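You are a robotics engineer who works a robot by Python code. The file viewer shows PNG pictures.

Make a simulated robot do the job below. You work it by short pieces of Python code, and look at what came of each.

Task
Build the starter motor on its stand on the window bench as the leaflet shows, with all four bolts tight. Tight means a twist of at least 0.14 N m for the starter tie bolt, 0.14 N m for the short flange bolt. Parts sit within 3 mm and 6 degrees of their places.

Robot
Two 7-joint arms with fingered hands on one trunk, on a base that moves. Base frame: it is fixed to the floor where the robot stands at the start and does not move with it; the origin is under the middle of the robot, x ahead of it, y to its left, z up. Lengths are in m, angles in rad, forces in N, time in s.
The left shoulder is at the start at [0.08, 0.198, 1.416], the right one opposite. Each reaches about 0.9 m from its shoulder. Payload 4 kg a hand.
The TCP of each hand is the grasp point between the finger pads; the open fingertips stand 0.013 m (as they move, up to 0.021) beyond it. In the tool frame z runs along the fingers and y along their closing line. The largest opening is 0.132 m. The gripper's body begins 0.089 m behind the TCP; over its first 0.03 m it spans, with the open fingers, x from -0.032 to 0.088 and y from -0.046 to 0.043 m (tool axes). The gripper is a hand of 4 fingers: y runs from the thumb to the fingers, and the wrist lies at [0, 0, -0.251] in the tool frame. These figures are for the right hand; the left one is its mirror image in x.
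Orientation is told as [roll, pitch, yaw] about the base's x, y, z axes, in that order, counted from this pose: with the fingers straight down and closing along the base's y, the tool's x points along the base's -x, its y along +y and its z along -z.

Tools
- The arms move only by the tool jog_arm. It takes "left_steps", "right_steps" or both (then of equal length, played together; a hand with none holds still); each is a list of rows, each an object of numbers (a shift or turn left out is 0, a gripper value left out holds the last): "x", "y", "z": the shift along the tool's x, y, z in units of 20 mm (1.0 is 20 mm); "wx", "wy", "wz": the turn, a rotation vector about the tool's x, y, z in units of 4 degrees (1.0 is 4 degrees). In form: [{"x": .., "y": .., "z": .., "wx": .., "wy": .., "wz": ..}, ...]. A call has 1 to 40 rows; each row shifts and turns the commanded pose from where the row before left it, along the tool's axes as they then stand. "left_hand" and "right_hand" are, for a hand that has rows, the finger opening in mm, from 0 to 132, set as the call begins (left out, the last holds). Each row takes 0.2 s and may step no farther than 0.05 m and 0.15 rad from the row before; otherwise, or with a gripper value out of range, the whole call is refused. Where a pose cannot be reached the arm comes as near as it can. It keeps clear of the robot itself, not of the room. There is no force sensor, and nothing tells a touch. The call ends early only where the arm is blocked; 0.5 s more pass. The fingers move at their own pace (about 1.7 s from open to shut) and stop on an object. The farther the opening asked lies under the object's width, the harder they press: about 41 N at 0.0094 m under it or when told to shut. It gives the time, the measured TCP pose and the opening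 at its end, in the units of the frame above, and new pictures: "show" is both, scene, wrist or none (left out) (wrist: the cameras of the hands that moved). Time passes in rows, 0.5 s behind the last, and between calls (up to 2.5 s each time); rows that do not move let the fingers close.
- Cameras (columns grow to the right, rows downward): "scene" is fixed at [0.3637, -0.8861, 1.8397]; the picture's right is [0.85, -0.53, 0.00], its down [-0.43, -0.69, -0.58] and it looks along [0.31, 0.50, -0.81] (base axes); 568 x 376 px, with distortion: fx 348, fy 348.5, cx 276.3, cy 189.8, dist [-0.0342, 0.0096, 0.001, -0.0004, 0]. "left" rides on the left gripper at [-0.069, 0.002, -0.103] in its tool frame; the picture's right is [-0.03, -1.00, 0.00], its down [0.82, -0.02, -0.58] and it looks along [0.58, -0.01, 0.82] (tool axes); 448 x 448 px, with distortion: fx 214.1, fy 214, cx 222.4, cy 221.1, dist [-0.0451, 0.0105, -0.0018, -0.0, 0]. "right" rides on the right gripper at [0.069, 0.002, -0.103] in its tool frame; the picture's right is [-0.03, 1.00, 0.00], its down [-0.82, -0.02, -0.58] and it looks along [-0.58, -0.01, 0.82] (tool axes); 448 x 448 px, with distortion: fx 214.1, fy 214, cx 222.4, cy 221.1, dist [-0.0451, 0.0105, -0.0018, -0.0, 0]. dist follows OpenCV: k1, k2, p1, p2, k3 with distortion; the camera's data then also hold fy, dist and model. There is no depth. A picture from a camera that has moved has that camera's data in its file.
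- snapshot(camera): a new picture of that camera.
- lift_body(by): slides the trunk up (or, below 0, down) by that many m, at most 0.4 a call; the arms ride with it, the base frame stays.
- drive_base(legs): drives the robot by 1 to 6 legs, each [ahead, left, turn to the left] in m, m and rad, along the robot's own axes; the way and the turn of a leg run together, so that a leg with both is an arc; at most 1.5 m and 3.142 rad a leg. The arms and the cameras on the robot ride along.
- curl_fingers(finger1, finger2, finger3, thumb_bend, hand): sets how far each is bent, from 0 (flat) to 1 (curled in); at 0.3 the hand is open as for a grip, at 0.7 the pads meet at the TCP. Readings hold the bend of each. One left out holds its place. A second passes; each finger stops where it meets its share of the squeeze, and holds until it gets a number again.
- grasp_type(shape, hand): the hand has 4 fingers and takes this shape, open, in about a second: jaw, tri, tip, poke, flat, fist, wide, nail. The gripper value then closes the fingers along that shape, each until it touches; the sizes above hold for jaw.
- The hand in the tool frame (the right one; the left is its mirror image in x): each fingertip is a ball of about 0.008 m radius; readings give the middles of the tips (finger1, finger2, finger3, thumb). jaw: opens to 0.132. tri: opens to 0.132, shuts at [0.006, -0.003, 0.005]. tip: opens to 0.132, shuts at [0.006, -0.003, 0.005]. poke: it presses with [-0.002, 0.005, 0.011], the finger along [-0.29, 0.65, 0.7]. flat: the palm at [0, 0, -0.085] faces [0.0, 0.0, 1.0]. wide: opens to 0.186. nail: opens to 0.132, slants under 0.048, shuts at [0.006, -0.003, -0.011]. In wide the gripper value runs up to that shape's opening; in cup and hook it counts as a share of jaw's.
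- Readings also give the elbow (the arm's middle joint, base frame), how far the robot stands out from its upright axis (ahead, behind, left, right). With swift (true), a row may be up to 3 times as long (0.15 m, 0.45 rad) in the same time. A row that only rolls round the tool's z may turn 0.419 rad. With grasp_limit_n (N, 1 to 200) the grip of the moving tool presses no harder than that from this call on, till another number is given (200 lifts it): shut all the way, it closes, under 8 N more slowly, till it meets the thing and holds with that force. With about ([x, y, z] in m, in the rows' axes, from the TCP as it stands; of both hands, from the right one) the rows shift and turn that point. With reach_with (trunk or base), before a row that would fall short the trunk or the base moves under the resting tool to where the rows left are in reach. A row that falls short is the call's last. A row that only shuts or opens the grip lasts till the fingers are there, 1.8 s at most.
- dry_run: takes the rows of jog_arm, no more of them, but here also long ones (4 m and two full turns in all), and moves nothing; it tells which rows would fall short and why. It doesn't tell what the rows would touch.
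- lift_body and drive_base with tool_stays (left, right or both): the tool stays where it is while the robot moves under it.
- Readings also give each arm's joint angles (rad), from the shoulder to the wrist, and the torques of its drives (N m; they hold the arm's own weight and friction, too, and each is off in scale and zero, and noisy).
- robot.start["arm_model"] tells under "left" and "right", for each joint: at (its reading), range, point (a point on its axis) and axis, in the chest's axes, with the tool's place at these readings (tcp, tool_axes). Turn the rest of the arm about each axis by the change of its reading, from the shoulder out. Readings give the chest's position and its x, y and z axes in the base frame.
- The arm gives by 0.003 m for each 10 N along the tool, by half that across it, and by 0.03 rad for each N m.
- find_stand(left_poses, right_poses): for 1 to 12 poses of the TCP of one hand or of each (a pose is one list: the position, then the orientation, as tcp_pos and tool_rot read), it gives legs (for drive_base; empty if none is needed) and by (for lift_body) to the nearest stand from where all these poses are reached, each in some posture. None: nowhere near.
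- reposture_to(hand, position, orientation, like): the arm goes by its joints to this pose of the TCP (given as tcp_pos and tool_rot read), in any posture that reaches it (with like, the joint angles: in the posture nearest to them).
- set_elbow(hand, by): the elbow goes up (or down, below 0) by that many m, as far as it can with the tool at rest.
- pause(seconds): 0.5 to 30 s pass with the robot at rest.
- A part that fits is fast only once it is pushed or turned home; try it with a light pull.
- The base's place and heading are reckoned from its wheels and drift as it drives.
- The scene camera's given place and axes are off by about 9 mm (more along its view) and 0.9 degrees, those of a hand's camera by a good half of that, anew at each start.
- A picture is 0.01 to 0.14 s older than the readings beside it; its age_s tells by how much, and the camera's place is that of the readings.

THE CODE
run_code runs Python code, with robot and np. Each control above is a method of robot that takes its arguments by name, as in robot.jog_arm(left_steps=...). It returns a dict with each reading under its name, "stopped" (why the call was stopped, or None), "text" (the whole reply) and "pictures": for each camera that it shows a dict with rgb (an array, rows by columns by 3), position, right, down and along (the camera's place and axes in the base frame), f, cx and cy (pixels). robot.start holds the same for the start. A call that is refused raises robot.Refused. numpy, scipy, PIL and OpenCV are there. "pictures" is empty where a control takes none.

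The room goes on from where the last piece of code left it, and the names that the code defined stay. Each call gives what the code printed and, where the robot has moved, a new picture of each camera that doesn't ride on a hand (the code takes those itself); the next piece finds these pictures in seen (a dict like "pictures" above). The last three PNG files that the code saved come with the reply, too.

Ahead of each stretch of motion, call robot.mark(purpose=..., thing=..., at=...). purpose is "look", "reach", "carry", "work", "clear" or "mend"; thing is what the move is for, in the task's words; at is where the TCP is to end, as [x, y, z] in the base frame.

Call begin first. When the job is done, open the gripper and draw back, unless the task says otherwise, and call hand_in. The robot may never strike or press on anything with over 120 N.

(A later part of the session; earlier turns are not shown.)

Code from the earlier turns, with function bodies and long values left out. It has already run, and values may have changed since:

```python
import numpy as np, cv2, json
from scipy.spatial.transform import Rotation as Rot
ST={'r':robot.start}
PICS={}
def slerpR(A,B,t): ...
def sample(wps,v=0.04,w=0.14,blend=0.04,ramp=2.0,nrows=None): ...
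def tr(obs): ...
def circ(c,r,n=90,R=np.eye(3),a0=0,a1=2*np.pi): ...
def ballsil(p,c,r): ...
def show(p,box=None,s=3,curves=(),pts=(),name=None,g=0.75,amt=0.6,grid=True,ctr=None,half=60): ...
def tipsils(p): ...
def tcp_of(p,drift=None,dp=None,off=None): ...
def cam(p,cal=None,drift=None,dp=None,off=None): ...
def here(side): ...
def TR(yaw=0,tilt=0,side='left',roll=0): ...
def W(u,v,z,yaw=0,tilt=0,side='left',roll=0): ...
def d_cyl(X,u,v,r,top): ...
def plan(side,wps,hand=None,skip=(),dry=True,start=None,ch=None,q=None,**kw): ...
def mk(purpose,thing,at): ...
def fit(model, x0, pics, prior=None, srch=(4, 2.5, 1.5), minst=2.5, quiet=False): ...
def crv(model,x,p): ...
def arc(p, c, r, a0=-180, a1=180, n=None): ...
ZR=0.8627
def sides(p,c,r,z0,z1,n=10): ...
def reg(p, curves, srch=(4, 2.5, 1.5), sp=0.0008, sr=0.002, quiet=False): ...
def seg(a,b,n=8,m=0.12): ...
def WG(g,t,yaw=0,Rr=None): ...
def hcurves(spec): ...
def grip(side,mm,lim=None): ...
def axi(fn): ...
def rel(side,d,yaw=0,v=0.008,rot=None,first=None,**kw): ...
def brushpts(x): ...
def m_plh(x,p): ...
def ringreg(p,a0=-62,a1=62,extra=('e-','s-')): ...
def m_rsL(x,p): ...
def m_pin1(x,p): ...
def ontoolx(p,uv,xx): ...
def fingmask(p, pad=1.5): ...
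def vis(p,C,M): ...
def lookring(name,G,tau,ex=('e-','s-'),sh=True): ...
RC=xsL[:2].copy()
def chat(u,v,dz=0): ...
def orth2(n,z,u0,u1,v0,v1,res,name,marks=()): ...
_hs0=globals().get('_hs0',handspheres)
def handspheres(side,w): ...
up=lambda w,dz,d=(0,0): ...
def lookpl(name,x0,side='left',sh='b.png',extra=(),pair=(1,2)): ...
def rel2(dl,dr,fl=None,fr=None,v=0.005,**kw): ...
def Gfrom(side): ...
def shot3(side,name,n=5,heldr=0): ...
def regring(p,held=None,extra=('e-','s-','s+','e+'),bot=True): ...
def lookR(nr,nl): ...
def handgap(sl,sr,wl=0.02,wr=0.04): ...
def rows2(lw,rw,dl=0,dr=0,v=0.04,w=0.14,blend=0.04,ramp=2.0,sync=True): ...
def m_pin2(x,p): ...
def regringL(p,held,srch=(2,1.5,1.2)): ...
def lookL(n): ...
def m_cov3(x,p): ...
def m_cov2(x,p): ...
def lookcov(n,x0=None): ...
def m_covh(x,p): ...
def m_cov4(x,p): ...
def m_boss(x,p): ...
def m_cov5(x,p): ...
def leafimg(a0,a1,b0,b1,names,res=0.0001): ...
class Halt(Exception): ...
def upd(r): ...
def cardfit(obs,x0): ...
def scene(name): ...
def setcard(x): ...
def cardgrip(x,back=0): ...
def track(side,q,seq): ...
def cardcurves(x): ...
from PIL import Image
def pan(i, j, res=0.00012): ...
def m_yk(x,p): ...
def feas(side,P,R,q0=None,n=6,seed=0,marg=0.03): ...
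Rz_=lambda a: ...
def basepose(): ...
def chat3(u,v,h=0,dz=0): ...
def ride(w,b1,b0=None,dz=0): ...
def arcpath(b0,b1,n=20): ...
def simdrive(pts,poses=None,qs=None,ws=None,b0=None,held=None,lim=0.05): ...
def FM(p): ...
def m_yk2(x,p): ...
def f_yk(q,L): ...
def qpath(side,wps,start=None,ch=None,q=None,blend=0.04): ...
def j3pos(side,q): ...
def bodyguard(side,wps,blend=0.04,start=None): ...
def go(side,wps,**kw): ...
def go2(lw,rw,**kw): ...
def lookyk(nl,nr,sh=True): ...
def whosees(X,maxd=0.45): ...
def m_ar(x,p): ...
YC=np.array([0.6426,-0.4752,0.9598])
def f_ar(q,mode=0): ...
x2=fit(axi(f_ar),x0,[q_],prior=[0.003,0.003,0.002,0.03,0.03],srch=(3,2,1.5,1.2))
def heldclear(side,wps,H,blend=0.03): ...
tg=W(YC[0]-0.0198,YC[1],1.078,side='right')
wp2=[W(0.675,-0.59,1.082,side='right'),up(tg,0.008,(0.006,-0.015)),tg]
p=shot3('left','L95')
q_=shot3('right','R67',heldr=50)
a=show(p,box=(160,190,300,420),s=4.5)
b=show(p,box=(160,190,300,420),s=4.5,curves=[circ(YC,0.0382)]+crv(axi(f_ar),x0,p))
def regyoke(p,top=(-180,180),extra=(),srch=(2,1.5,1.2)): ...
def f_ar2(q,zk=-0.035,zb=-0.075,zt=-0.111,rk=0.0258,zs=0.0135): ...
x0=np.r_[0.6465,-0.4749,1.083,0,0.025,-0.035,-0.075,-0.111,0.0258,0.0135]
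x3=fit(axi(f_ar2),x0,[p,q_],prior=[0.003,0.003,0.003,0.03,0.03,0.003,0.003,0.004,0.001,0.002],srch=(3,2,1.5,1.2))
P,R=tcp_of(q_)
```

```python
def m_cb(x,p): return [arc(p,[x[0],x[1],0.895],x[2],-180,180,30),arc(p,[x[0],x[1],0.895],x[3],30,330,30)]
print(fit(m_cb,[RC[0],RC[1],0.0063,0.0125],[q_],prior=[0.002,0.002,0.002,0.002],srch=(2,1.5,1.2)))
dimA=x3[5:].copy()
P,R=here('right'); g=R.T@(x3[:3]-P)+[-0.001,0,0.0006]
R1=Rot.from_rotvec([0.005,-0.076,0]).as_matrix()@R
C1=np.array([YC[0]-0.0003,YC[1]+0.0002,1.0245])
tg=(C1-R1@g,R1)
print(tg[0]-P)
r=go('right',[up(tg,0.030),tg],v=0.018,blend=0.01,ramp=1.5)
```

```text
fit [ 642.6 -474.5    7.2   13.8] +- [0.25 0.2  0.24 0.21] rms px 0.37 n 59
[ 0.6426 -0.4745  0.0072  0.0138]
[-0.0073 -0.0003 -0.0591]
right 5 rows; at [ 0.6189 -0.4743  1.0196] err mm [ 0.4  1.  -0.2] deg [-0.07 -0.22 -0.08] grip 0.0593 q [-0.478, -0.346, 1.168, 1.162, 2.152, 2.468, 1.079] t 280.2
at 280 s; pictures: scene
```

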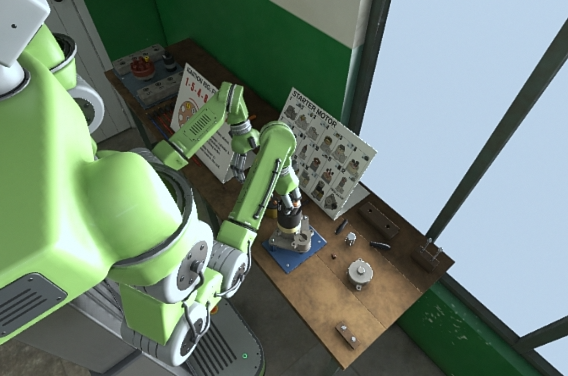

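```python
def lookar(nl,nr,gprev,tilt,dpl,dpr,low=False):
    p=shot3('left',nl); q=shot3('right',nr,heldr=50); p['dp']=dpl.copy(); q['dp']=dpr.copy()
    regyoke(p,(-100,100),[arc(p,[*RC[:2],ZR],0.0382,-50,50)]); regyoke(q,(-75,75),hcurves(['e-','s-']))
    P,R=tcp_of(q); zk,zb,zt,rk,zs=dimA; x0=np.r_[P+R@gprev,tilt]
    def f(qq):
        if qq['side']=='right': return [arc(qq,[0,0,zs],0.005,-180,180,24),arc(qq,[0,0,-0.0005],0.0132,-60,60,16),arc(qq,[0,0,-0.0005],0.0132,115,245,16),arc(qq,[0,0,-0.0245],0.0132,-60,60,16)]+([] if low else [arc(qq,[0,0,zk],rk,-80,80,30)])
        o=sides(qq,[0,0],0.0132,max(-0.022,0.968-x0[2]),-0.003,8)+[seg([0.008,0,0],[0.0128,0,0],4)]
        if not low: o+=sides(qq,[0,0],rk,max(zb+0.003,0.964-x0[2]),zk-0.003,10)+[arc(qq,[0,0,zk],rk,-60,60,14)]
        return o
    x=fit(axi(f),x0,[p,q],prior=[0.003,0.003,0.003,0.03,0.03],srch=(3,2,1.5,1.2))
    g=R.T@(x[:3]-P); Rr=Rot.from_rotvec([x[3],x[4],0]).as_matrix()
    print('in tool',g*1000,'| top',(x[:3]-[*YC[:2],0])*1000,'core bottom',(x[:3]+Rr@[0,0,zb]-[*YC[:2],0])*1000,'tip',(x[:3]+Rr@[0,0,zt]-[*YC[:2],0])*1000)
    print(ST['r']['right_fingertips'],ST['r']['right_joint torques'],ST['r']['t'])
    Image.fromarray(np.hstack([show(p,box=(170,225,280,345),s=7,curves=crv(axi(f),x,p)),show(q,box=(150,130,290,298),s=5,curves=crv(axi(f),x,q))])).save('a.png')
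    return x,g,p,q
x4,g4,p,q_=lookar('L96','R68',g,[0,0],PICS['L95']['dp'],PICS['R67']['dp'])
```

```text
reg L96 [ 1.5  0.3  0.2 -0.2 -0.3  1.4] rms px 0.36 96
reg R68 [ 0.1  0.2  0.4 -0.2  0.3 -0. ] rms px 0.35 95
fit [ 643.4 -472.3 1024.5   14.1    3. ] +- [0.25 0.17 0.25 8.02 7.33] rms px 0.44 n 89
in tool [-24.5792   1.7839  -2.6516] | top [   0.792     2.864  1024.5083] core bottom [  0.5694   3.9162 950.0779] tip [  0.4521   4.4703 910.8825]
[[0.0177, 0.0375, 0.0061], [-0.0183, 0.0062, -0.0013], [-0.0183, -0.0057, -0.0011], [0.0172, -0.037, 0.0056]] [-0.03, 9.15, 11.12, 5.71, 0.02, -0.08, 0.07] 280.2
at 280 s; pictures: a.png
```

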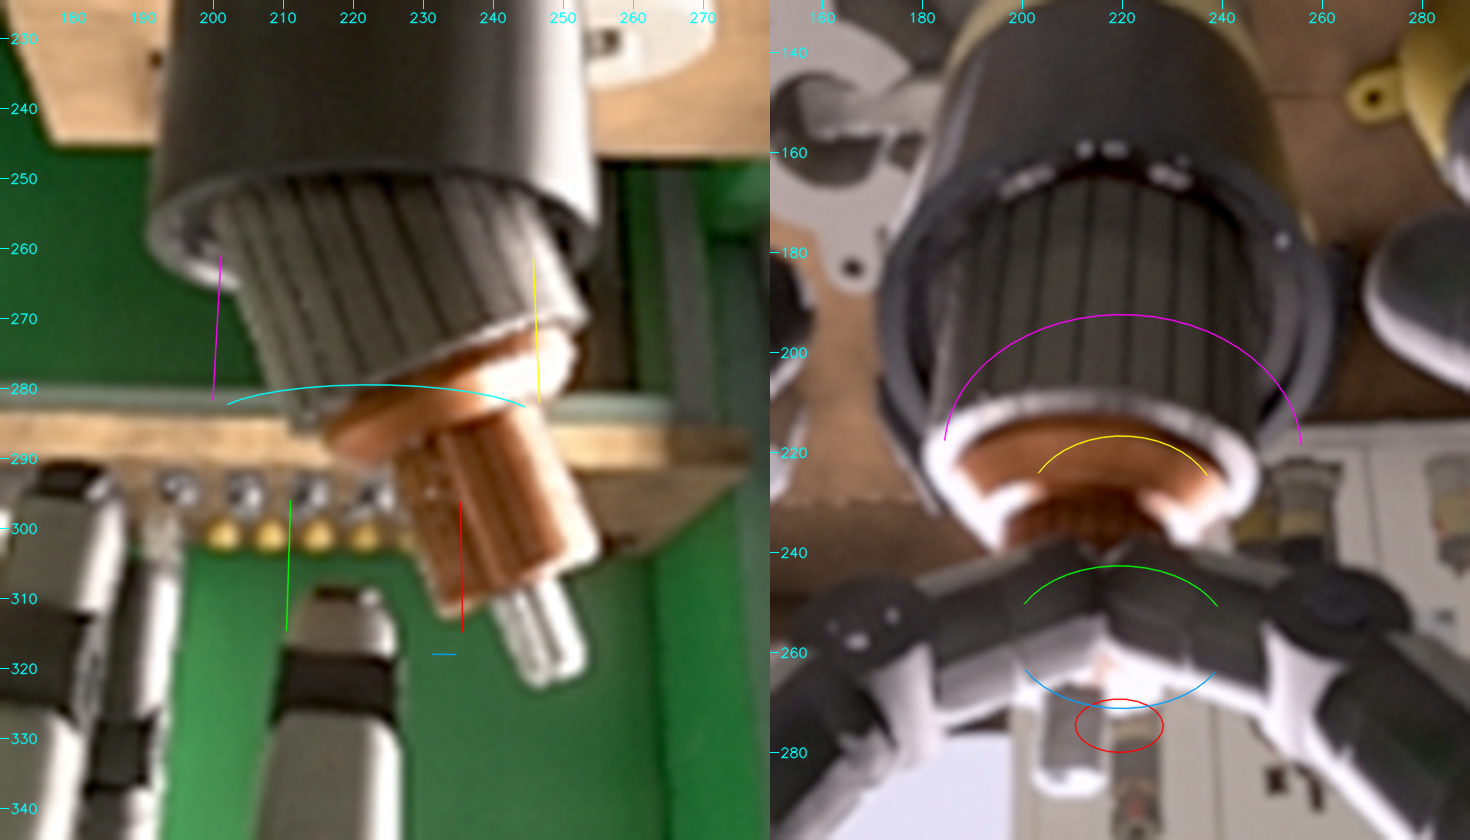

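```python
p=shot3('left','L97'); q_=shot3('right','R69',heldr=50); p['dp']=PICS['L95']['dp'].copy(); q_['dp']=PICS['R67']['dp'].copy()
print(np.abs(p['rgb'].astype(float)-PICS['L96']['rgb']).mean())
csl=regyoke(p,(-85,85),[arc(p,[*RC[:2],ZR],0.0382,-50,50)]); csr=regyoke(q_,(-100,-45),hcurves(['e-','s-']))
print(tr([(p,(247.7,319.8)),(q_,(209.6,286))]))
zk,zb,zt,rk,zs=dimA
def f_t(qq):
    if qq['side']=='right': return [arc(qq,[0,0,zs],0.005,110,250,10),arc(qq,[0,0,zk],rk,-90,90,30)]+sides(qq,[0,0],rk,zk-0.022,zk-0.003,8)+sides(qq,[0,0],0.005,0.003,0.010,4)
    return sides(qq,[0,0],0.0132,-0.022,-0.003,8)+sides(qq,[0,0],0.005,0.002,0.011,5)+sides(qq,[0,0],rk,zk-0.02,zk-0.003,8)+[arc(qq,[0,0,zk],rk,-70,70,14),arc(qq,[0,0,0],0.013,-70,-30,5),arc(qq,[0,0,0],0.013,30,70,5),arc(qq,[0,0,zs],0.005,-60,60,5)]
x5=fit(axi(f_t),[0.666,-0.479,1.014,0.05,0.38],[p,q_],prior=[0.01,0.01,0.01,0.1,0.1],srch=(5,3,2,1.5,1.2))
Rr=Rot.from_rotvec([x5[3],x5[4],0]).as_matrix()
for nm,z in (('top',0),('coretop',zk),('corebot',zb),('tip',zt)): print(nm,(x5[:3]+Rr@[0,0,z]-[*YC[:2],0])*1000)
Image.fromarray(np.hstack([show(p,box=(160,170,290,340),s=5,curves=crv(axi(f_t),x5,p)+[circ(YC,0.0382)]),show(q_,box=(150,130,290,300),s=5,curves=crv(axi(f_t),x5,q_)+[circ(YC,0.0382)])])).save('a.png')
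print(here('right'))
```

```text
3.9582619180484695
reg L97 [ 1.4  0.3  0.2 -0.2 -0.2  1.4] rms px 0.36 92
reg R69 [ 0.2  0.2  0.3 -0.2  0.2 -0. ] rms px 0.35 88
(array([ 0.6703, -0.4803,  1.0255]), [[np.float64(0.1), np.float64(0.1)], [np.float64(-0.0), np.float64(-0.2)]])
fit [ 667.3 -479.1 1014.7   44.5  391. ] +- [0.16 0.17 0.17 5.3  6.39] rms px 0.4 n 123
top [  24.7441   -3.9307 1014.7344]
coretop [ 11.8501  -2.4622 983.4771]
corebot [ -3.6154  -0.7009 945.9859]
tip [-18.5496   0.9998 909.7827]
(array([ 0.6191, -0.4741,  1.0199]), array([[-0.9972, -0.0019,  0.075 ],
       [-0.0015,  1.    ,  0.0063],
       [-0.075 ,  0.0061, -0.9972]]))
at 280 s; pictures: a.png
```

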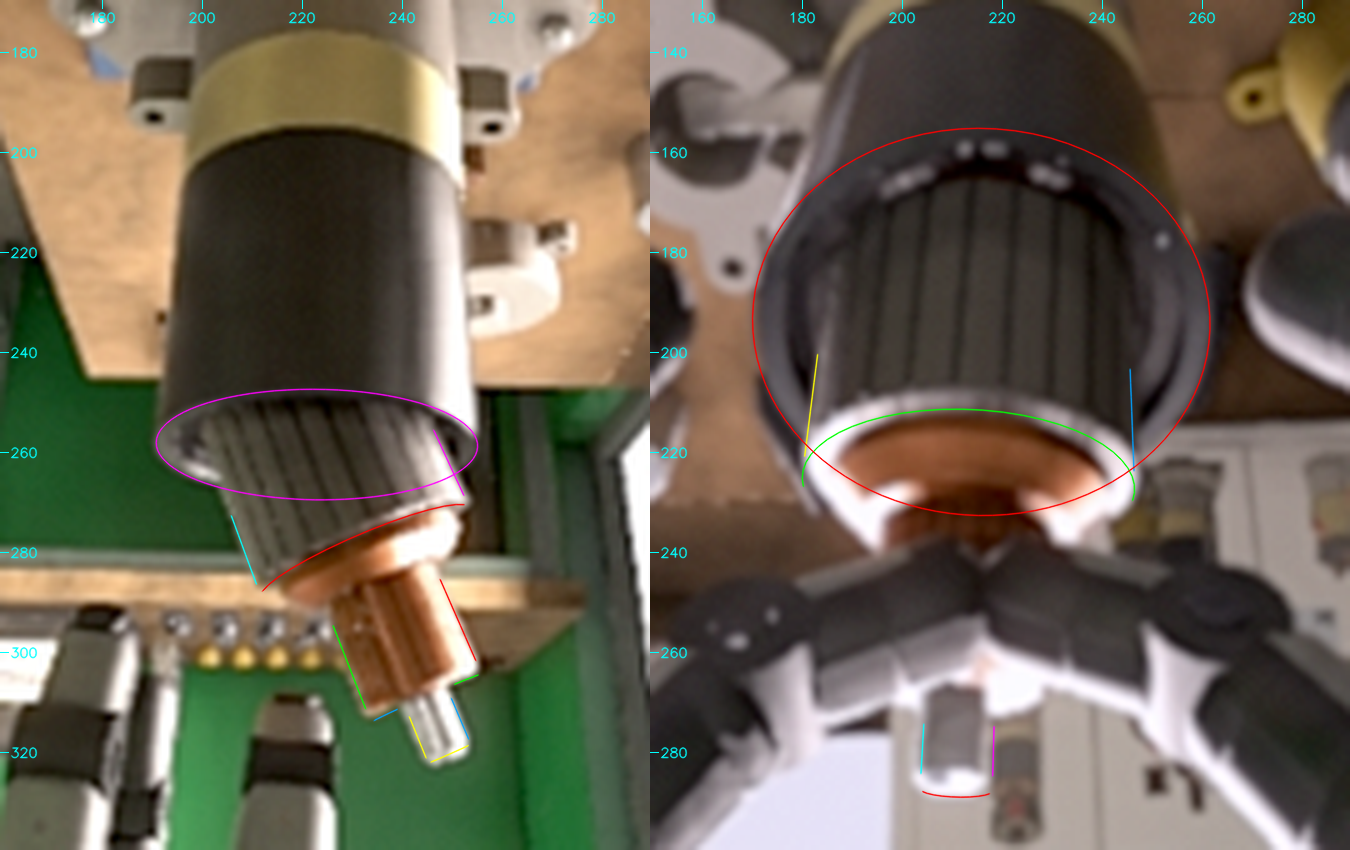

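```python
Rr=Rot.from_rotvec([x5[3],x5[4],0]).as_matrix()
tg=(x5[:3]+Rr@[0,0,-0.008],Rr@TR(0,0,'right'))
hr=here('right')
mid=((hr[0]+tg[0])/2+[0,0,0.004],slerpR(hr[1],tg[1],0.5))
plan('right',[mid,tg],hand=50,blend=0.02)
A=sample([hr,mid,tg]); print(handgap([here('left')]*len(A),A,0.09,0.05))
# hand spheres against the cocked armature
H=_hs0('right',0.05); best=1
for P,R in sample([hr,mid,tg],v=0.004,w=0.03,ramp=0):
    X=(H[:,:3]@R.T+P-x5[:3])@Rr
    for r_,top in ((0.005,0.0135),(0.0132,0),(0.022,-0.0245),(0.026,-0.0338)):
        best=min(best,(d_cyl(X,0,0,r_,top)-H[:,3]).min())
print(best)
```

```text
right 6 rows; every row is in reach | close: {('hand', 'motor'): (0.029, 5)} of 6 | ik 0.0 [-0.31  0.31  0.95  0.4   2.17  2.7   0.78]
[0.078 0.083 0.079 0.075 0.074 0.074]
0.009663608875170052
at 280 s; pictures: scene
```

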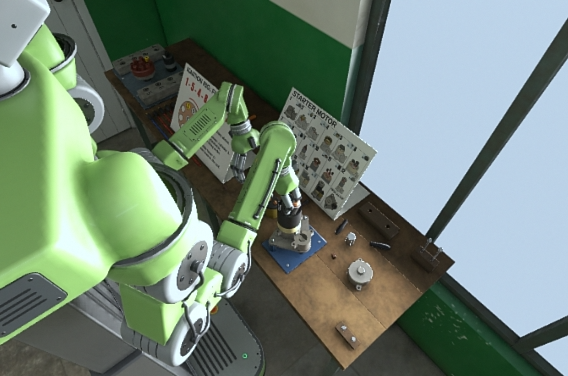

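```python
mk('mend','armature',tg[0])
go('right',[mid,tg],hand=50,pre=4,v=0.012,w=0.09,blend=0.02)
```

```text
right 8 rows; at [ 0.6632 -0.4804  1.0061] err mm [-1.1 -1.6 -1.2] deg [0.03 0.11 0.03] grip 0.0505 q [-0.314, 0.293, 0.946, 0.412, 2.185, 2.681, 0.798] t 283.4
at 283 s; pictures: scene
```

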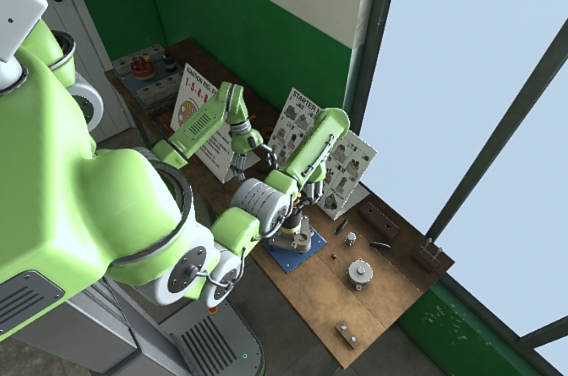

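```python
p=shot3('left','L98'); q_=shot3('right','R70',heldr=50); p['dp']=PICS['L97']['dp'].copy(); q_['dp']=PICS['R69']['dp'].copy()
regyoke(p,(-85,85),[arc(p,[*RC[:2],ZR],0.0382,-50,50)])
def f_r(qq): return [arc(qq,[0,0,zs],0.005,-180,180,24),arc(qq,[0,0,-0.0005],0.0132,-60,60,16),arc(qq,[0,0,-0.0005],0.0132,115,245,16),arc(qq,[0,0,-0.0245],0.0132,-60,60,16),arc(qq,[0,0,zk],rk,-80,80,30)]
Rr=Rot.from_rotvec([x5[3],x5[4],0]).as_matrix()
cs=[c@Rr.T+x5[:3] for c in f_r({'_o':Rr.T@(cam(q_)[0]-x5[:3]),'side':'right'})]
reg(q_,cs+[vis(q_,arc(q_,YC,0.0382,-180,180),FM(q_))],srch=(3,2,1.5),sp=0.0015)
P,R=tcp_of(q_); print('in tool',R.T@(x5[:3]-P)*1000, 'axis',R.T@Rr[:,2], ST['r']['right_fingertips'])
tips=[ballsil(p,P+R@t,0.008) for t in np.array(ST['r']['right_fingertips'])]
Image.fromarray(np.hstack([show(p,box=(170,200,310,370),s=5,curves=crv(axi(f_t),x5,p)+tips),show(q_,box=(130,90,310,260),s=5,curves=cs+[circ(YC,0.0382)]+tipsils(q_))])).save('a.png')
```

```text
reg L98 [ 1.1  0.3  0.3 -0.2 -0.1  1. ] rms px 0.37 91
reg R70 [ 1.3  0.4  1.9 -0.8  0.   0.3] rms px 0.44 134
in tool [-0.0099  1.3281 -7.1762] axis [ 0.002  -0.0006 -1.    ] [[0.0183, 0.0333, 0.005], [-0.0182, 0.0326, 0.0053], [-0.0177, -0.033, 0.0047], [0.0179, -0.033, 0.0053]]
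at 283 s; pictures: a.png
```

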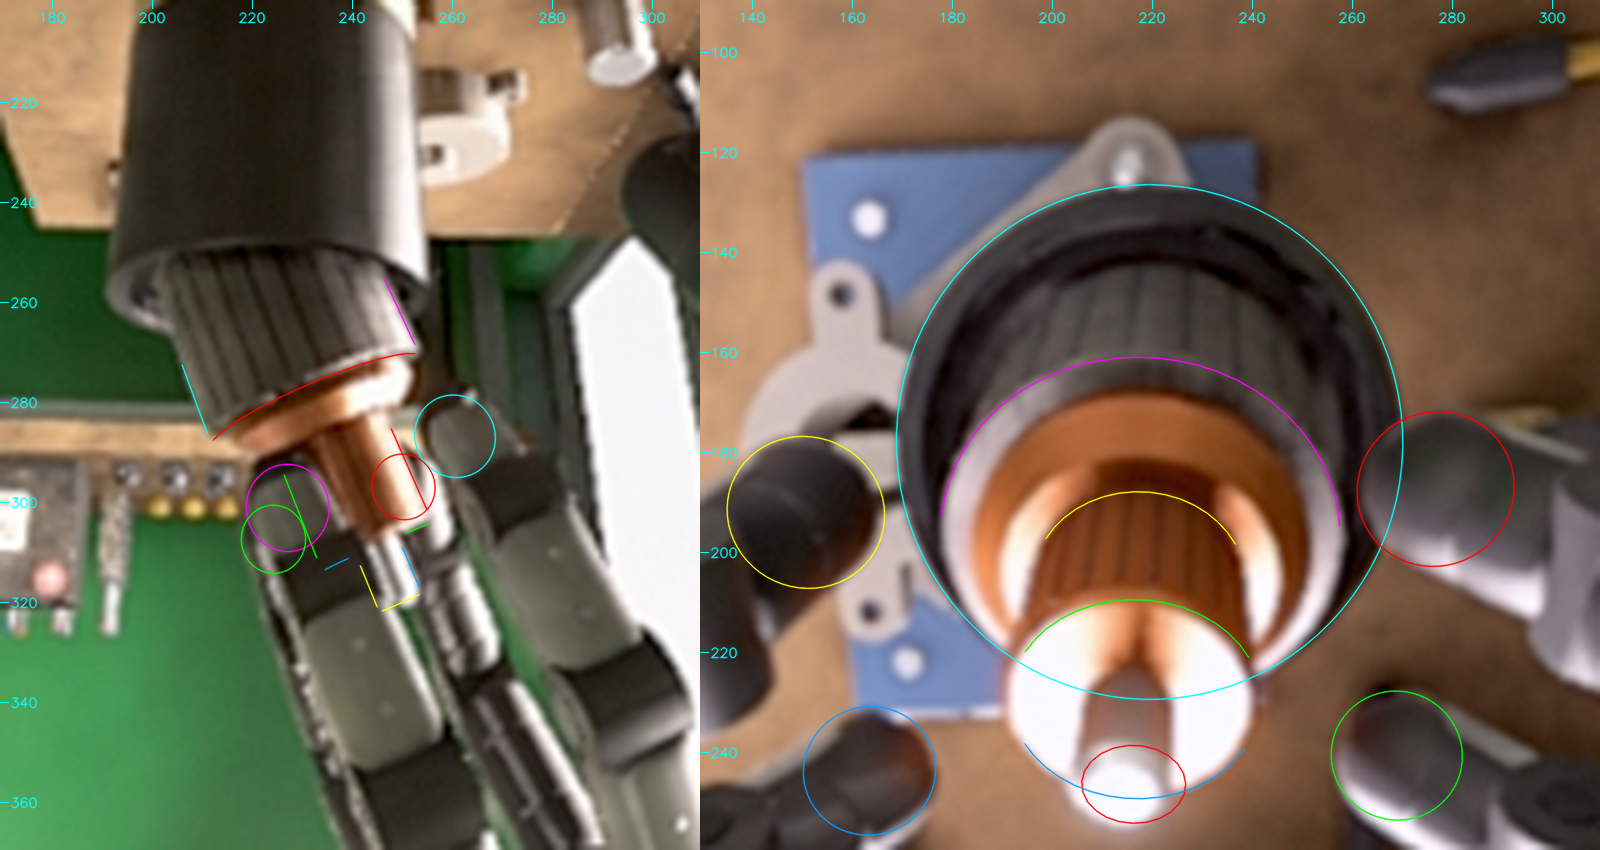

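```python
grip('right',0,41)
```

```text
right tips [[0.018, 0.0053, 0.0038], [-0.0183, 0.0036, 0.0019], [-0.0175, -0.0045, 0.0028], [0.0187, -0.0036, 0.0041]] bend [0.71, 0.72, 0.72, 0.72] grip 0.0 t 286.5
at 286 s; pictures: scene
```

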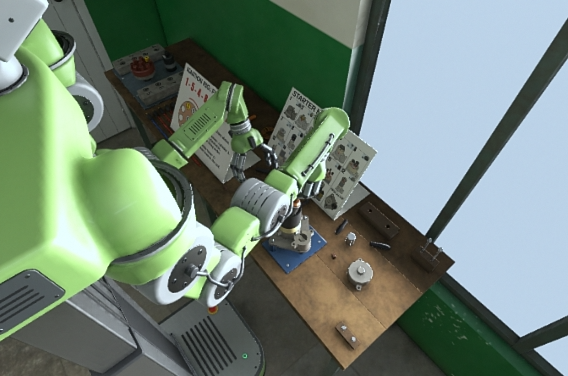

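```python
p=shot3('left','L99'); q_=shot3('right','R71',heldr=50); p['dp']=PICS['L98']['dp'].copy(); q_['dp']=PICS['R70']['dp'].copy()
regyoke(p,(-85,85),[arc(p,[*RC[:2],ZR],0.0382,-50,50)])
reg(q_,[vis(q_,arc(q_,YC,0.0382,-90,90),FM(q_))]+hcurves(['s-','s+']),srch=(3,2,1.5),sp=0.0015)
def f_t2(qq):
    if qq['side']=='right': return [arc(qq,[0,0,zs],0.005,110,250,10),arc(qq,[0,0,zk],rk,-60,60,30),arc(qq,[0,0,-0.0005],0.0132,125,235,16),arc(qq,[0,0,-0.0005],0.0132,-50,50,16)]
    return sides(qq,[0,0],rk,zk-0.018,zk-0.003,8)+[arc(qq,[0,0,zk],rk,-70,70,14)]
x6=fit(axi(f_t2),x5,[p,q_],prior=[0.004,0.004,0.004,0.05,0.05],srch=(3,2,1.5,1.2))
P,R=tcp_of(q_); Rr=Rot.from_rotvec([x6[3],x6[4],0]).as_matrix(); print('in tool',R.T@(x6[:3]-P)*1000, 'axis',R.T@Rr[:,2],ST['r']['right_joint torques'])
Image.fromarray(np.hstack([show(p,box=(170,200,310,370),s=5,curves=crv(axi(f_t2),x6,p)),show(q_,box=(130,110,310,280),s=5,curves=crv(axi(f_t2),x6,q_)+tipsils(q_))])).save('a.png')
```

```text
reg L99 [ 1.5  0.6  0.1  0.2 -0.3  1.5] rms px 0.38 92
reg R71 [ 0.4  0.   0.2 -0.3  0.6 -0.4] rms px 0.32 48
fit [ 667.7 -480.5 1012.1   83.8  416.1] +- [0.1  0.13 0.31 6.77 5.4 ] rms px 0.33 n 91
in tool [-0.7446 -0.556  -6.1041] axis [-0.0249 -0.0378 -0.999 ] [0.25, 16.45, 12.07, 5.57, 0.0, 0.09, 0.05]
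at 286 s; pictures: a.png
```

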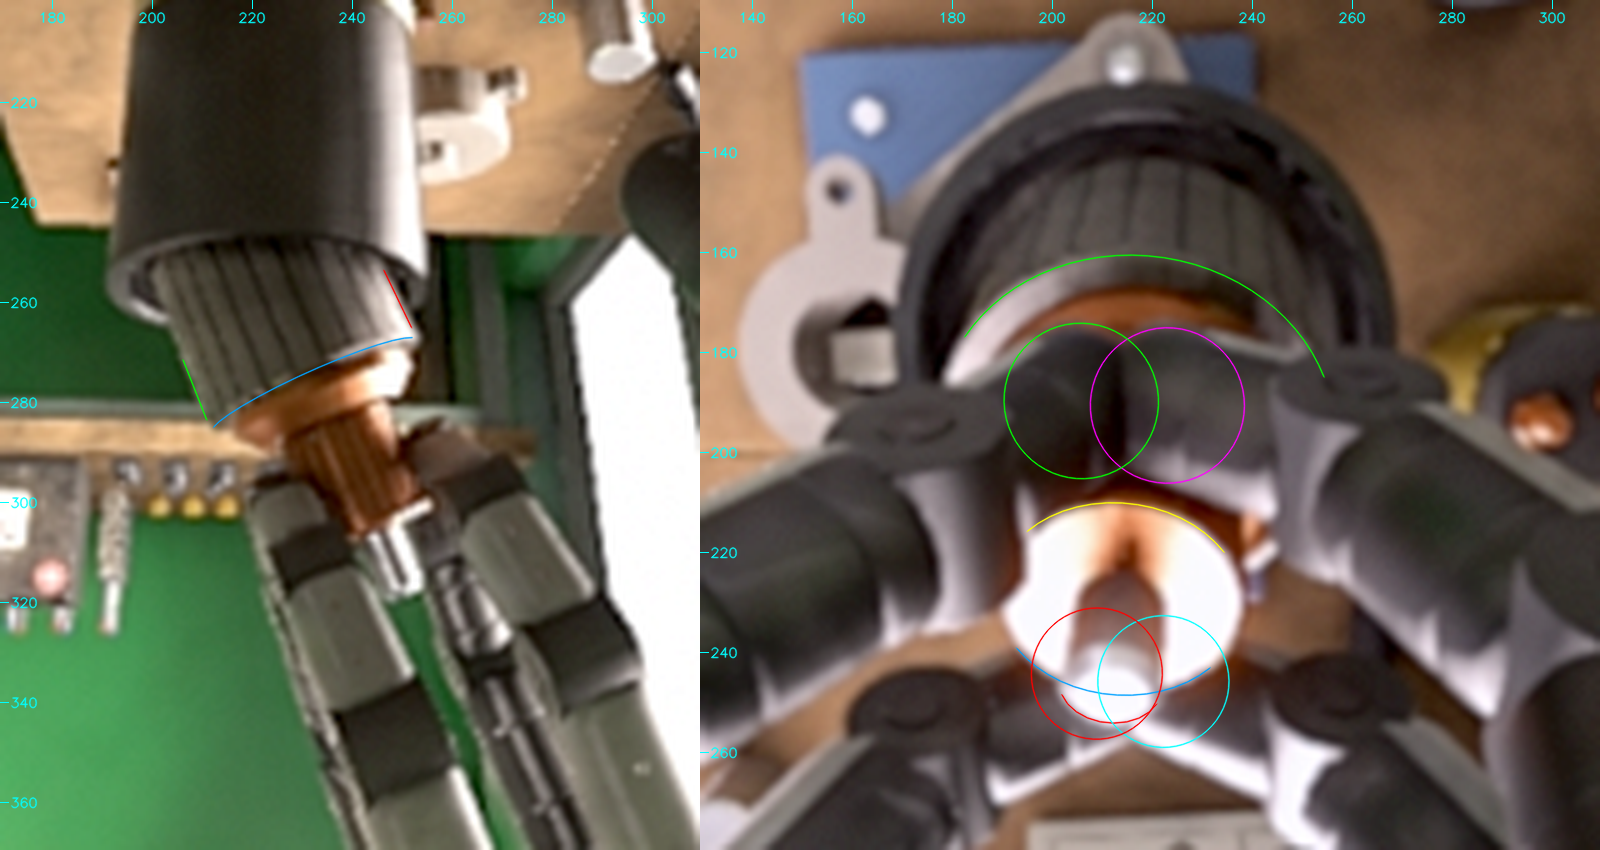

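```python
def armpose(x,P,R):
    Rr=Rot.from_rotvec([x[3],x[4],0]).as_matrix(); B=x[:3]+Rr@[0,0,zb]; return B,Rr,(R.T@(B-P),R.T@Rr)
B0,Rr,gB=armpose(x6,P,R); print((B0-[*YC[:2],0])*1000)
CB=np.array([0.6426,-0.4749])
def hand_for(gB,B,rv): return WG(gB,B,Rr=Rot.from_rotvec([rv[0],rv[1],0]).as_matrix())
rv=x6[3:5]
wp=[hand_for(gB,[B0[0]+0.0005,B0[1]+0.0002,0.9490],rv*0.97),hand_for(gB,[CB[0]-0.003,CB[1]+0.0002,0.950],rv*0.75),hand_for(gB,[CB[0]-0.002,CB[1],0.9505],rv*0.5)]
print([w[0] for w in wp],here('right')[0])
plan('right',wp,blend=0.002,skip=('motor',))
go('right',wp,v=0.005,w=0.05,blend=0.002)
```

```text
[ -4.9178   0.7319 944.2195]
[array([ 0.6644, -0.4793,  1.0118]), array([ 0.66  , -0.4786,  1.0151]), array([ 0.6541, -0.4774,  1.0174])] [ 0.6647 -0.4797  1.0067]
right 4 rows; every row is in reach | close: {} of 3 | ik 0.0 [-0.38  0.01  1.12  0.68  2.14  2.61  0.9 ]
right 7 rows; at [ 0.6527 -0.4782  1.0171] err mm [-1.4 -0.8 -0.3] deg [-0.12  0.07  0.06] grip 0.0002 q [-0.379, -0.003, 1.161, 0.646, 2.161, 2.59, 0.923] t 288.9
at 289 s; pictures: scene
```

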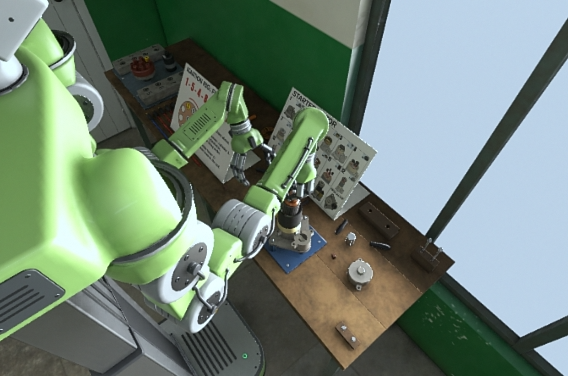

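```python
def look4(nl,nr,pl,pr,gB,low=False):
    p=shot3('left',nl); q=shot3('right',nr,heldr=50); p['dp']=PICS[pl]['dp'].copy(); q['dp']=PICS[pr]['dp'].copy()
    regyoke(p,(-85,85),[arc(p,[*RC[:2],ZR],0.0382,-50,50)])
    reg(q,[vis(q,arc(q,YC,0.0382,-70,70),FM(q)),arc(q,[*RC[:2],0.8914],0.0382,-40,40)][:2 if cam(q)[0][0]<0.595 else 1]+[vis(q,c,FM(q)) for c in hcurves(['s-','s+'])],srch=(3,2,1.5),sp=0.0012)
    P,R=tcp_of(q); Rr=R@gB[1]; ax=Rr[:,2]; rv=np.cross([0,0,1],ax); rv=rv/np.linalg.norm(rv)*np.arccos(ax[2]); x0=np.r_[P+R@gB[0]-ax*zb,rv[:2]]
    def f(qq):
        if qq['side']=='right': return [arc(qq,[0,0,zs],0.005,110,250,10),arc(qq,[0,0,-0.0005],0.0132,125,235,16),arc(qq,[0,0,-0.0005],0.0132,-50,50,16)]+([] if low else [arc(qq,[0,0,zk],rk,-60,60,30)])
        return [arc(qq,[0,0,0],0.013,-30,30,5),arc(qq,[0,0,zs],0.005,-60,60,5)]+sides(qq,[0,0],0.005,0.002,0.011,5)+([] if low else sides(qq,[0,0],rk,max(zb+0.003,0.967-x0[2]),zk-0.003,8)+[arc(qq,[0,0,zk],rk,-70,70,14)])
    x=fit(axi(f),x0,[p,q],prior=[0.003,0.003,0.004,0.04,0.04],srch=(3,2,1.5,1.2))
    B,Rr,g=armpose(x,P,R)
    print('top in tool',R.T@(x[:3]-P)*1000,'axis',g[1][:,2],'\n top',(x[:3]-[*CB,0])*1000,'core bottom',(B-[*CB,0])*1000,'tip',(x[:3]+Rr@[0,0,zt]-[*CB,0])*1000,ST['r']['right_joint torques'])
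    Image.fromarray(np.hstack([show(p,box=(170,190,300,360),s=5,curves=crv(axi(f),x,p)+[circ(YC,0.0382)]),show(q,box=(130,110,310,280),s=5,curves=crv(axi(f),x,q)+[circ(YC,0.0382)])])).save('a.png')
    return x,g
x7,gB=look4('L100','R72','L99','R71',gB)
```

```text
reg L100 [ 0.5  0.6 -0.4  0.4 -0.2  0.6] rms px 0.41 91
reg R72 [-0.5  0.9  0.6  0.  -0.6  0.6] rms px 0.27 39
fit [ 653.5 -477.8 1021.4   32.3  145.8] +- [0.13 0.14 0.22 8.47 4.73] rms px 0.38 n 105
top in tool [-0.4962 -0.5074 -3.8721] axis [ 0.038  -0.031  -0.9988] 
 top [  10.9337   -2.8651 1021.4384] core bottom [  0.1203  -0.4664 947.8289] tip [ -5.5741   0.7967 909.0659] [-0.75, 15.93, 14.74, 7.84, 0.21, 0.23, 0.09]
at 289 s; pictures: a.png
```

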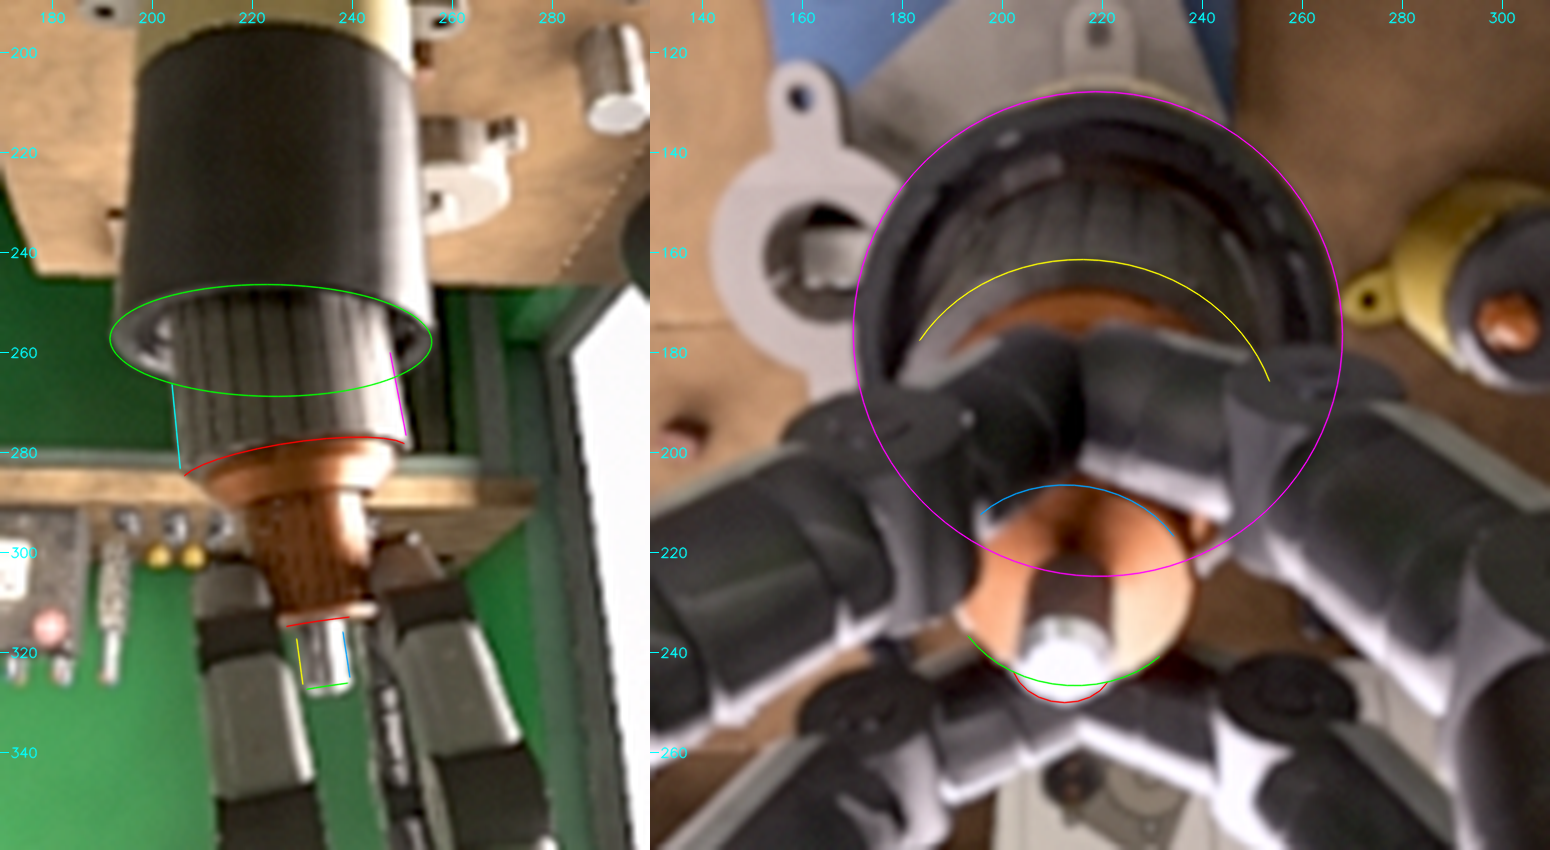

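```python
q_=PICS['R72']; P,R=tcp_of(q_)
gT=(R.T@(x7[:3]-P)+[0,0,0.001],R.T@Rot.from_rotvec([x7[3],x7[4]-0.012,0]).as_matrix())
def hand_top(top,rv): return WG(gT,top,Rr=Rot.from_rotvec([rv[0],rv[1],0]).as_matrix())
wp=[hand_top([CB[0]+0.0045,CB[1]-0.001,1.022],x7[3:5]*0.45),hand_top([CB[0]+0.0003,CB[1]+0.0002,1.018],[0,0]),hand_top([CB[0]+0.0003,CB[1]+0.0002,1.0036],[0,0])]
print([w[0] for w in wp],here('right')[0])
go('right',wp,v=0.007,w=0.07,blend=0.002,ramp=1.5)
```

```text
[array([ 0.6463, -0.4754,  1.0192]), array([ 0.6423, -0.4743,  1.0151]), array([ 0.6423, -0.4743,  1.0007])] [ 0.6523 -0.4773  1.0177]
right 6 rows; at [ 0.6428 -0.4734  1.0002] err mm [ 0.5  0.9 -0.6] deg [ 0.22  0.14 -0.05] grip 0.0002 q [-0.438, -0.154, 1.147, 0.848, 2.203, 2.436, 1.079] t 290.4
at 290 s; pictures: scene
```

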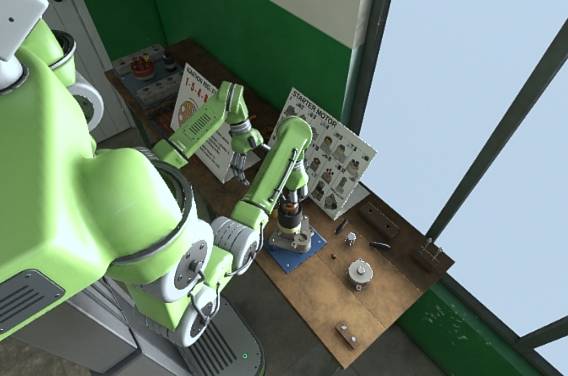

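```python
gB=(gT[0]+gT[1]@[0,0,zb],gT[1])
x8,gB=look4('L101','R73','L100','R72',gB)
```

```text
reg L101 [ 0.6  0.6 -0.4  0.4 -0.3  0.6] rms px 0.41 91
reg R73 [ 0.  -0.3  0.6 -0.4 -0.9  0.7] rms px 0.38 50
fit [ 643.4 -474.  1003.7  -16.4   47.2] +- [0.15 0.15 0.21 8.07 5.44] rms px 0.41 n 107
top in tool [-0.4516 -0.3736 -2.9747] axis [ 0.0046 -0.011  -0.9999] 
 top [   0.7662    0.9255 1003.6975] core bottom [ -2.7425  -0.2984 929.3521] tip [ -4.5902  -0.9429 890.2016] [-0.6, 14.46, 14.8, 8.11, 0.15, 0.12, 0.05]
at 290 s; pictures: a.png
```

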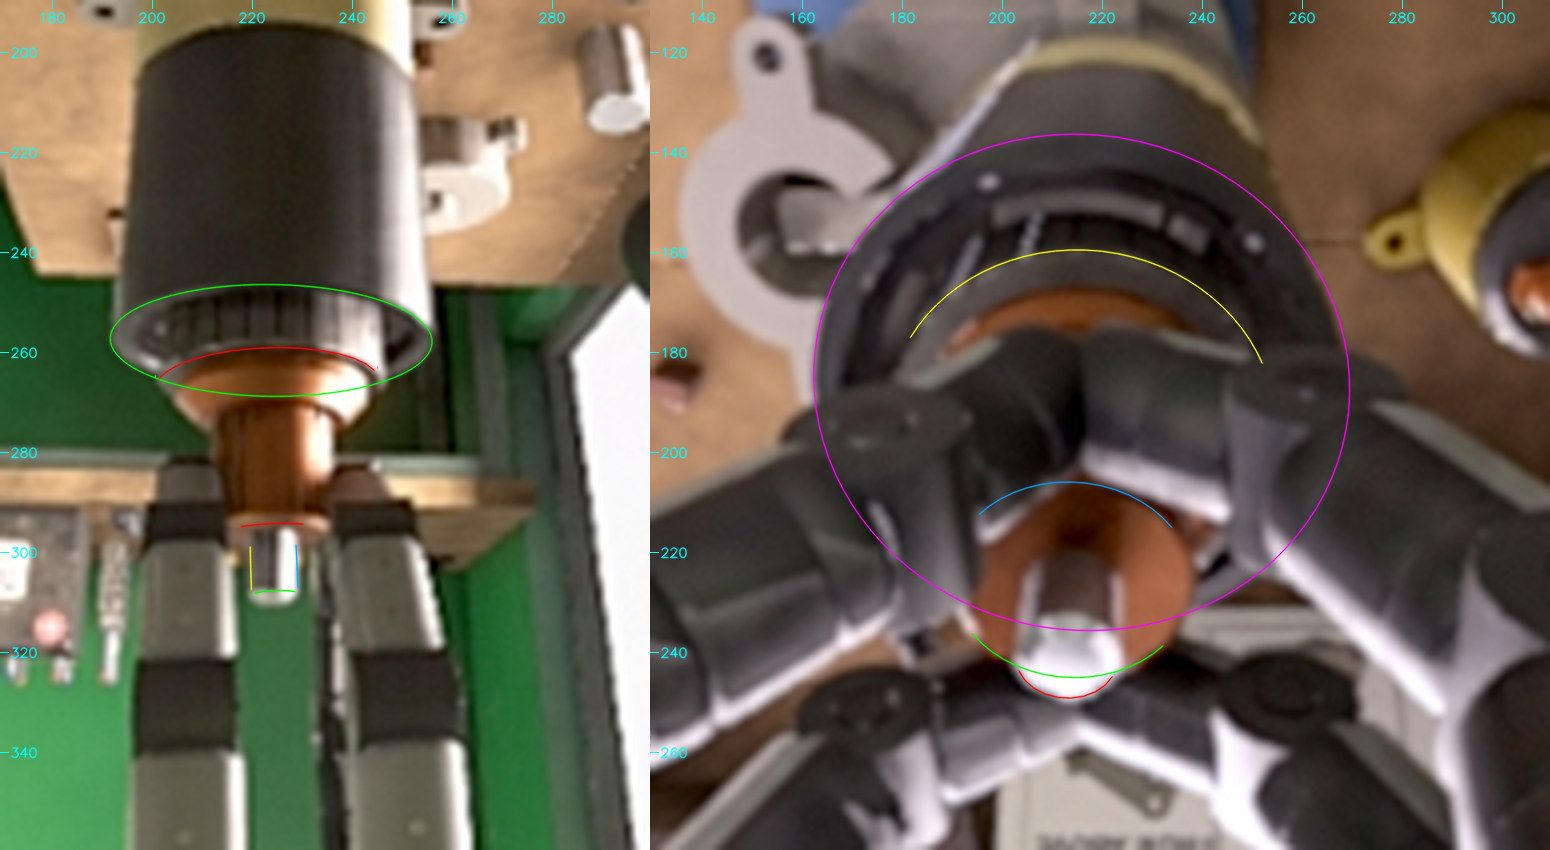

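```python
mk('carry','armature',[CB[0],CB[1],0.981])
rel('right',[-0.0006,-0.0008,-0.0195],rot=[0.008,-0.02,0],first=[-0.0006,-0.0008,-0.003],v=0.005)
```

```text
right 6 rows; at [ 0.6421 -0.476   0.9793] err mm [-0.  -1.5 -1.9] deg [-0.01  0.01  0.03] grip 0.0002 q [-0.436, -0.166, 1.077, 0.906, 2.26, 2.353, 1.136] t 292.0
at 292 s; pictures: scene
```

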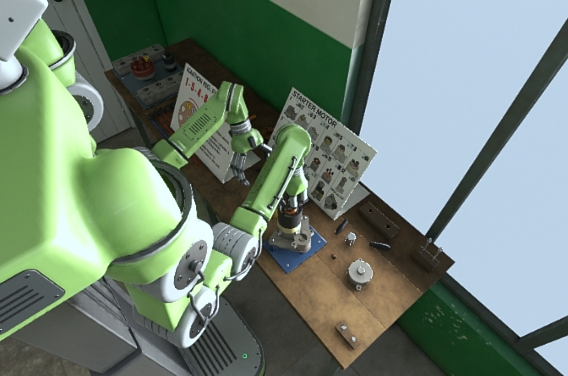

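```python
x9,gB9=look4('L102','R74','L101','R73',gB,low=True)
```

```text
reg L102 [ 0.4  0.6 -0.3  0.4 -0.2  0.5] rms px 0.4 92
reg R74 [ 0.7 -0.   0.6 -0.2 -0.3  0.4] rms px 0.35 43
fit [ 643.  -476.4  983.1  -19.4    6.1] +- [ 0.22  0.17  0.28 17.28 15.52] rms px 0.39 n 53
top in tool [-0.0754 -0.3701 -3.1694] axis [ 0.0256 -0.0006 -0.9997] 
 top [  0.4201  -1.4656 983.0879] core bottom [ -0.0353  -2.9074 908.6651] tip [ -0.2752  -3.6666 869.4737] [-0.31, 14.9, 14.71, 7.82, 0.04, 0.07, 0.05]
at 292 s; pictures: a.png
```

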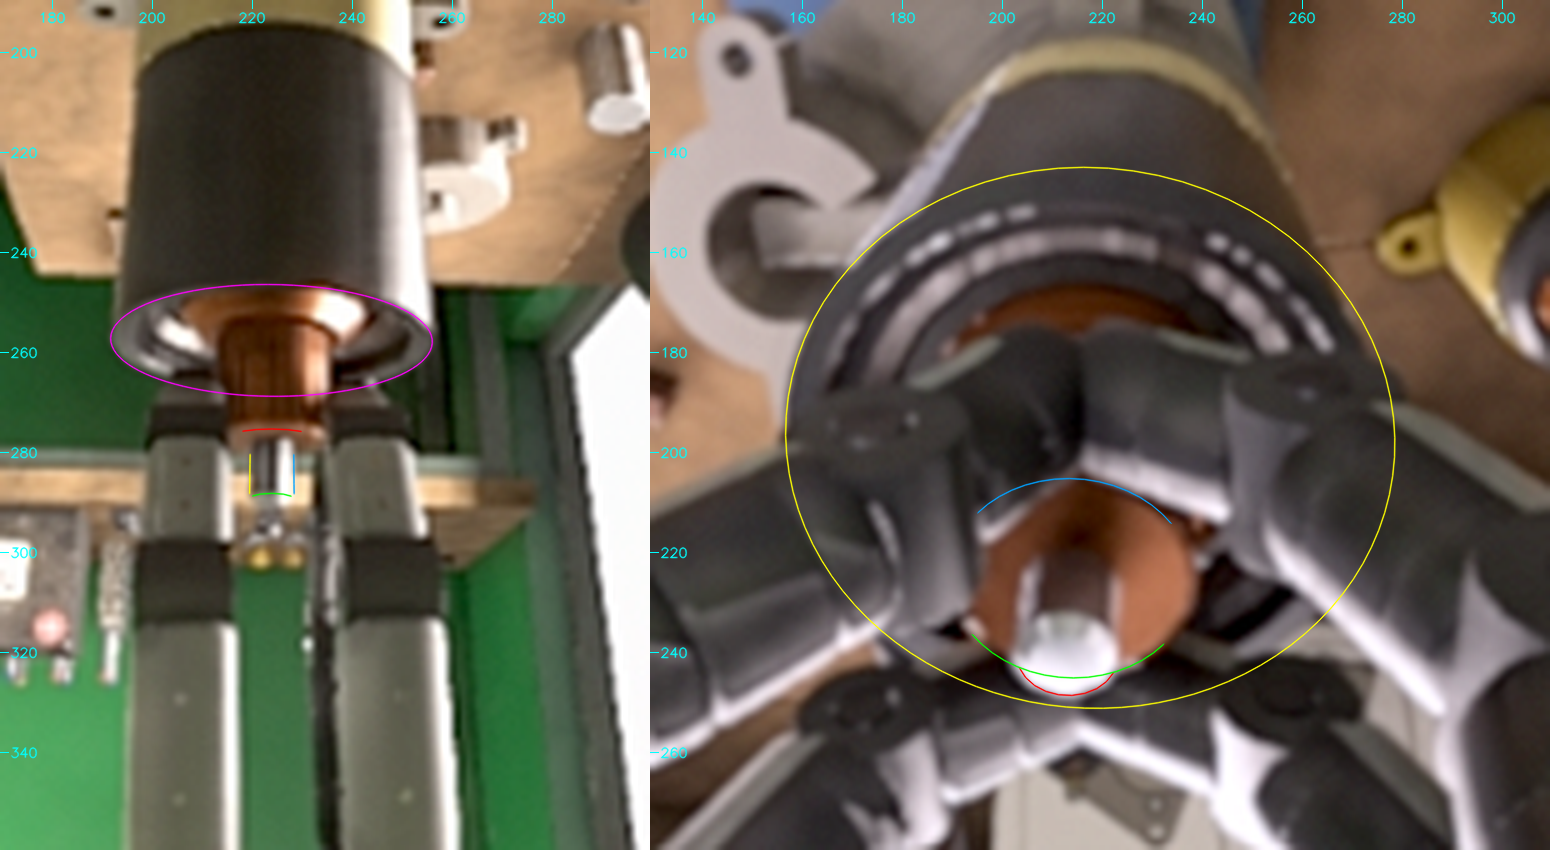

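```python
rel('right',[-0.0003,0.001,-0.004],v=0.002)
```

```text
right 5 rows; at [ 0.6419 -0.4743  0.9787] err mm [-0.6  0.8  2.8] deg [ 0.   -0.05 -0.04] grip 0.0002 q [-0.438, -0.162, 1.07, 0.908, 2.264, 2.347, 1.141] t 293.1
at 293 s; pictures: scene
```

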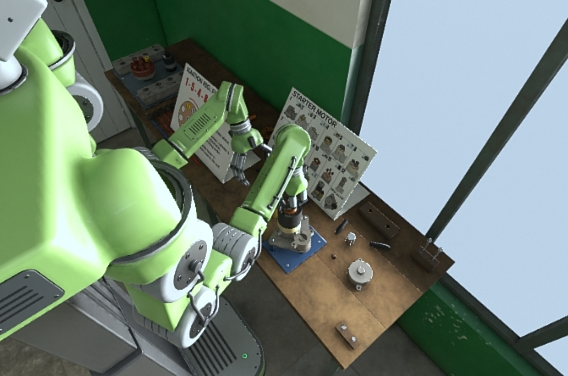

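```python
x10,gB10=look4('L103','R75','L102','R74',gB9,low=True)
```

```text
reg L103 [ 0.7  0.5 -0.4  0.4 -0.3  0.7] rms px 0.39 92
reg R75 [ 0.4 -0.2  0.8 -0.5 -0.6  0.6] rms px 0.35 43
fit [ 642.7 -475.   982.8  -16.     7.6] +- [ 0.24  0.17  0.3  16.59 15.15] rms px 0.36 n 51
top in tool [-0.2804 -0.5373 -3.2433] axis [ 0.0228 -0.0045 -0.9997] 
 top [  0.0899  -0.0893 982.7875] core bottom [ -0.4727  -1.2771 908.3609] tip [ -0.769   -1.9026 869.1676] [-0.91, 12.92, 12.96, 6.52, 0.17, 0.27, 0.02]
at 293 s; pictures: a.png
```

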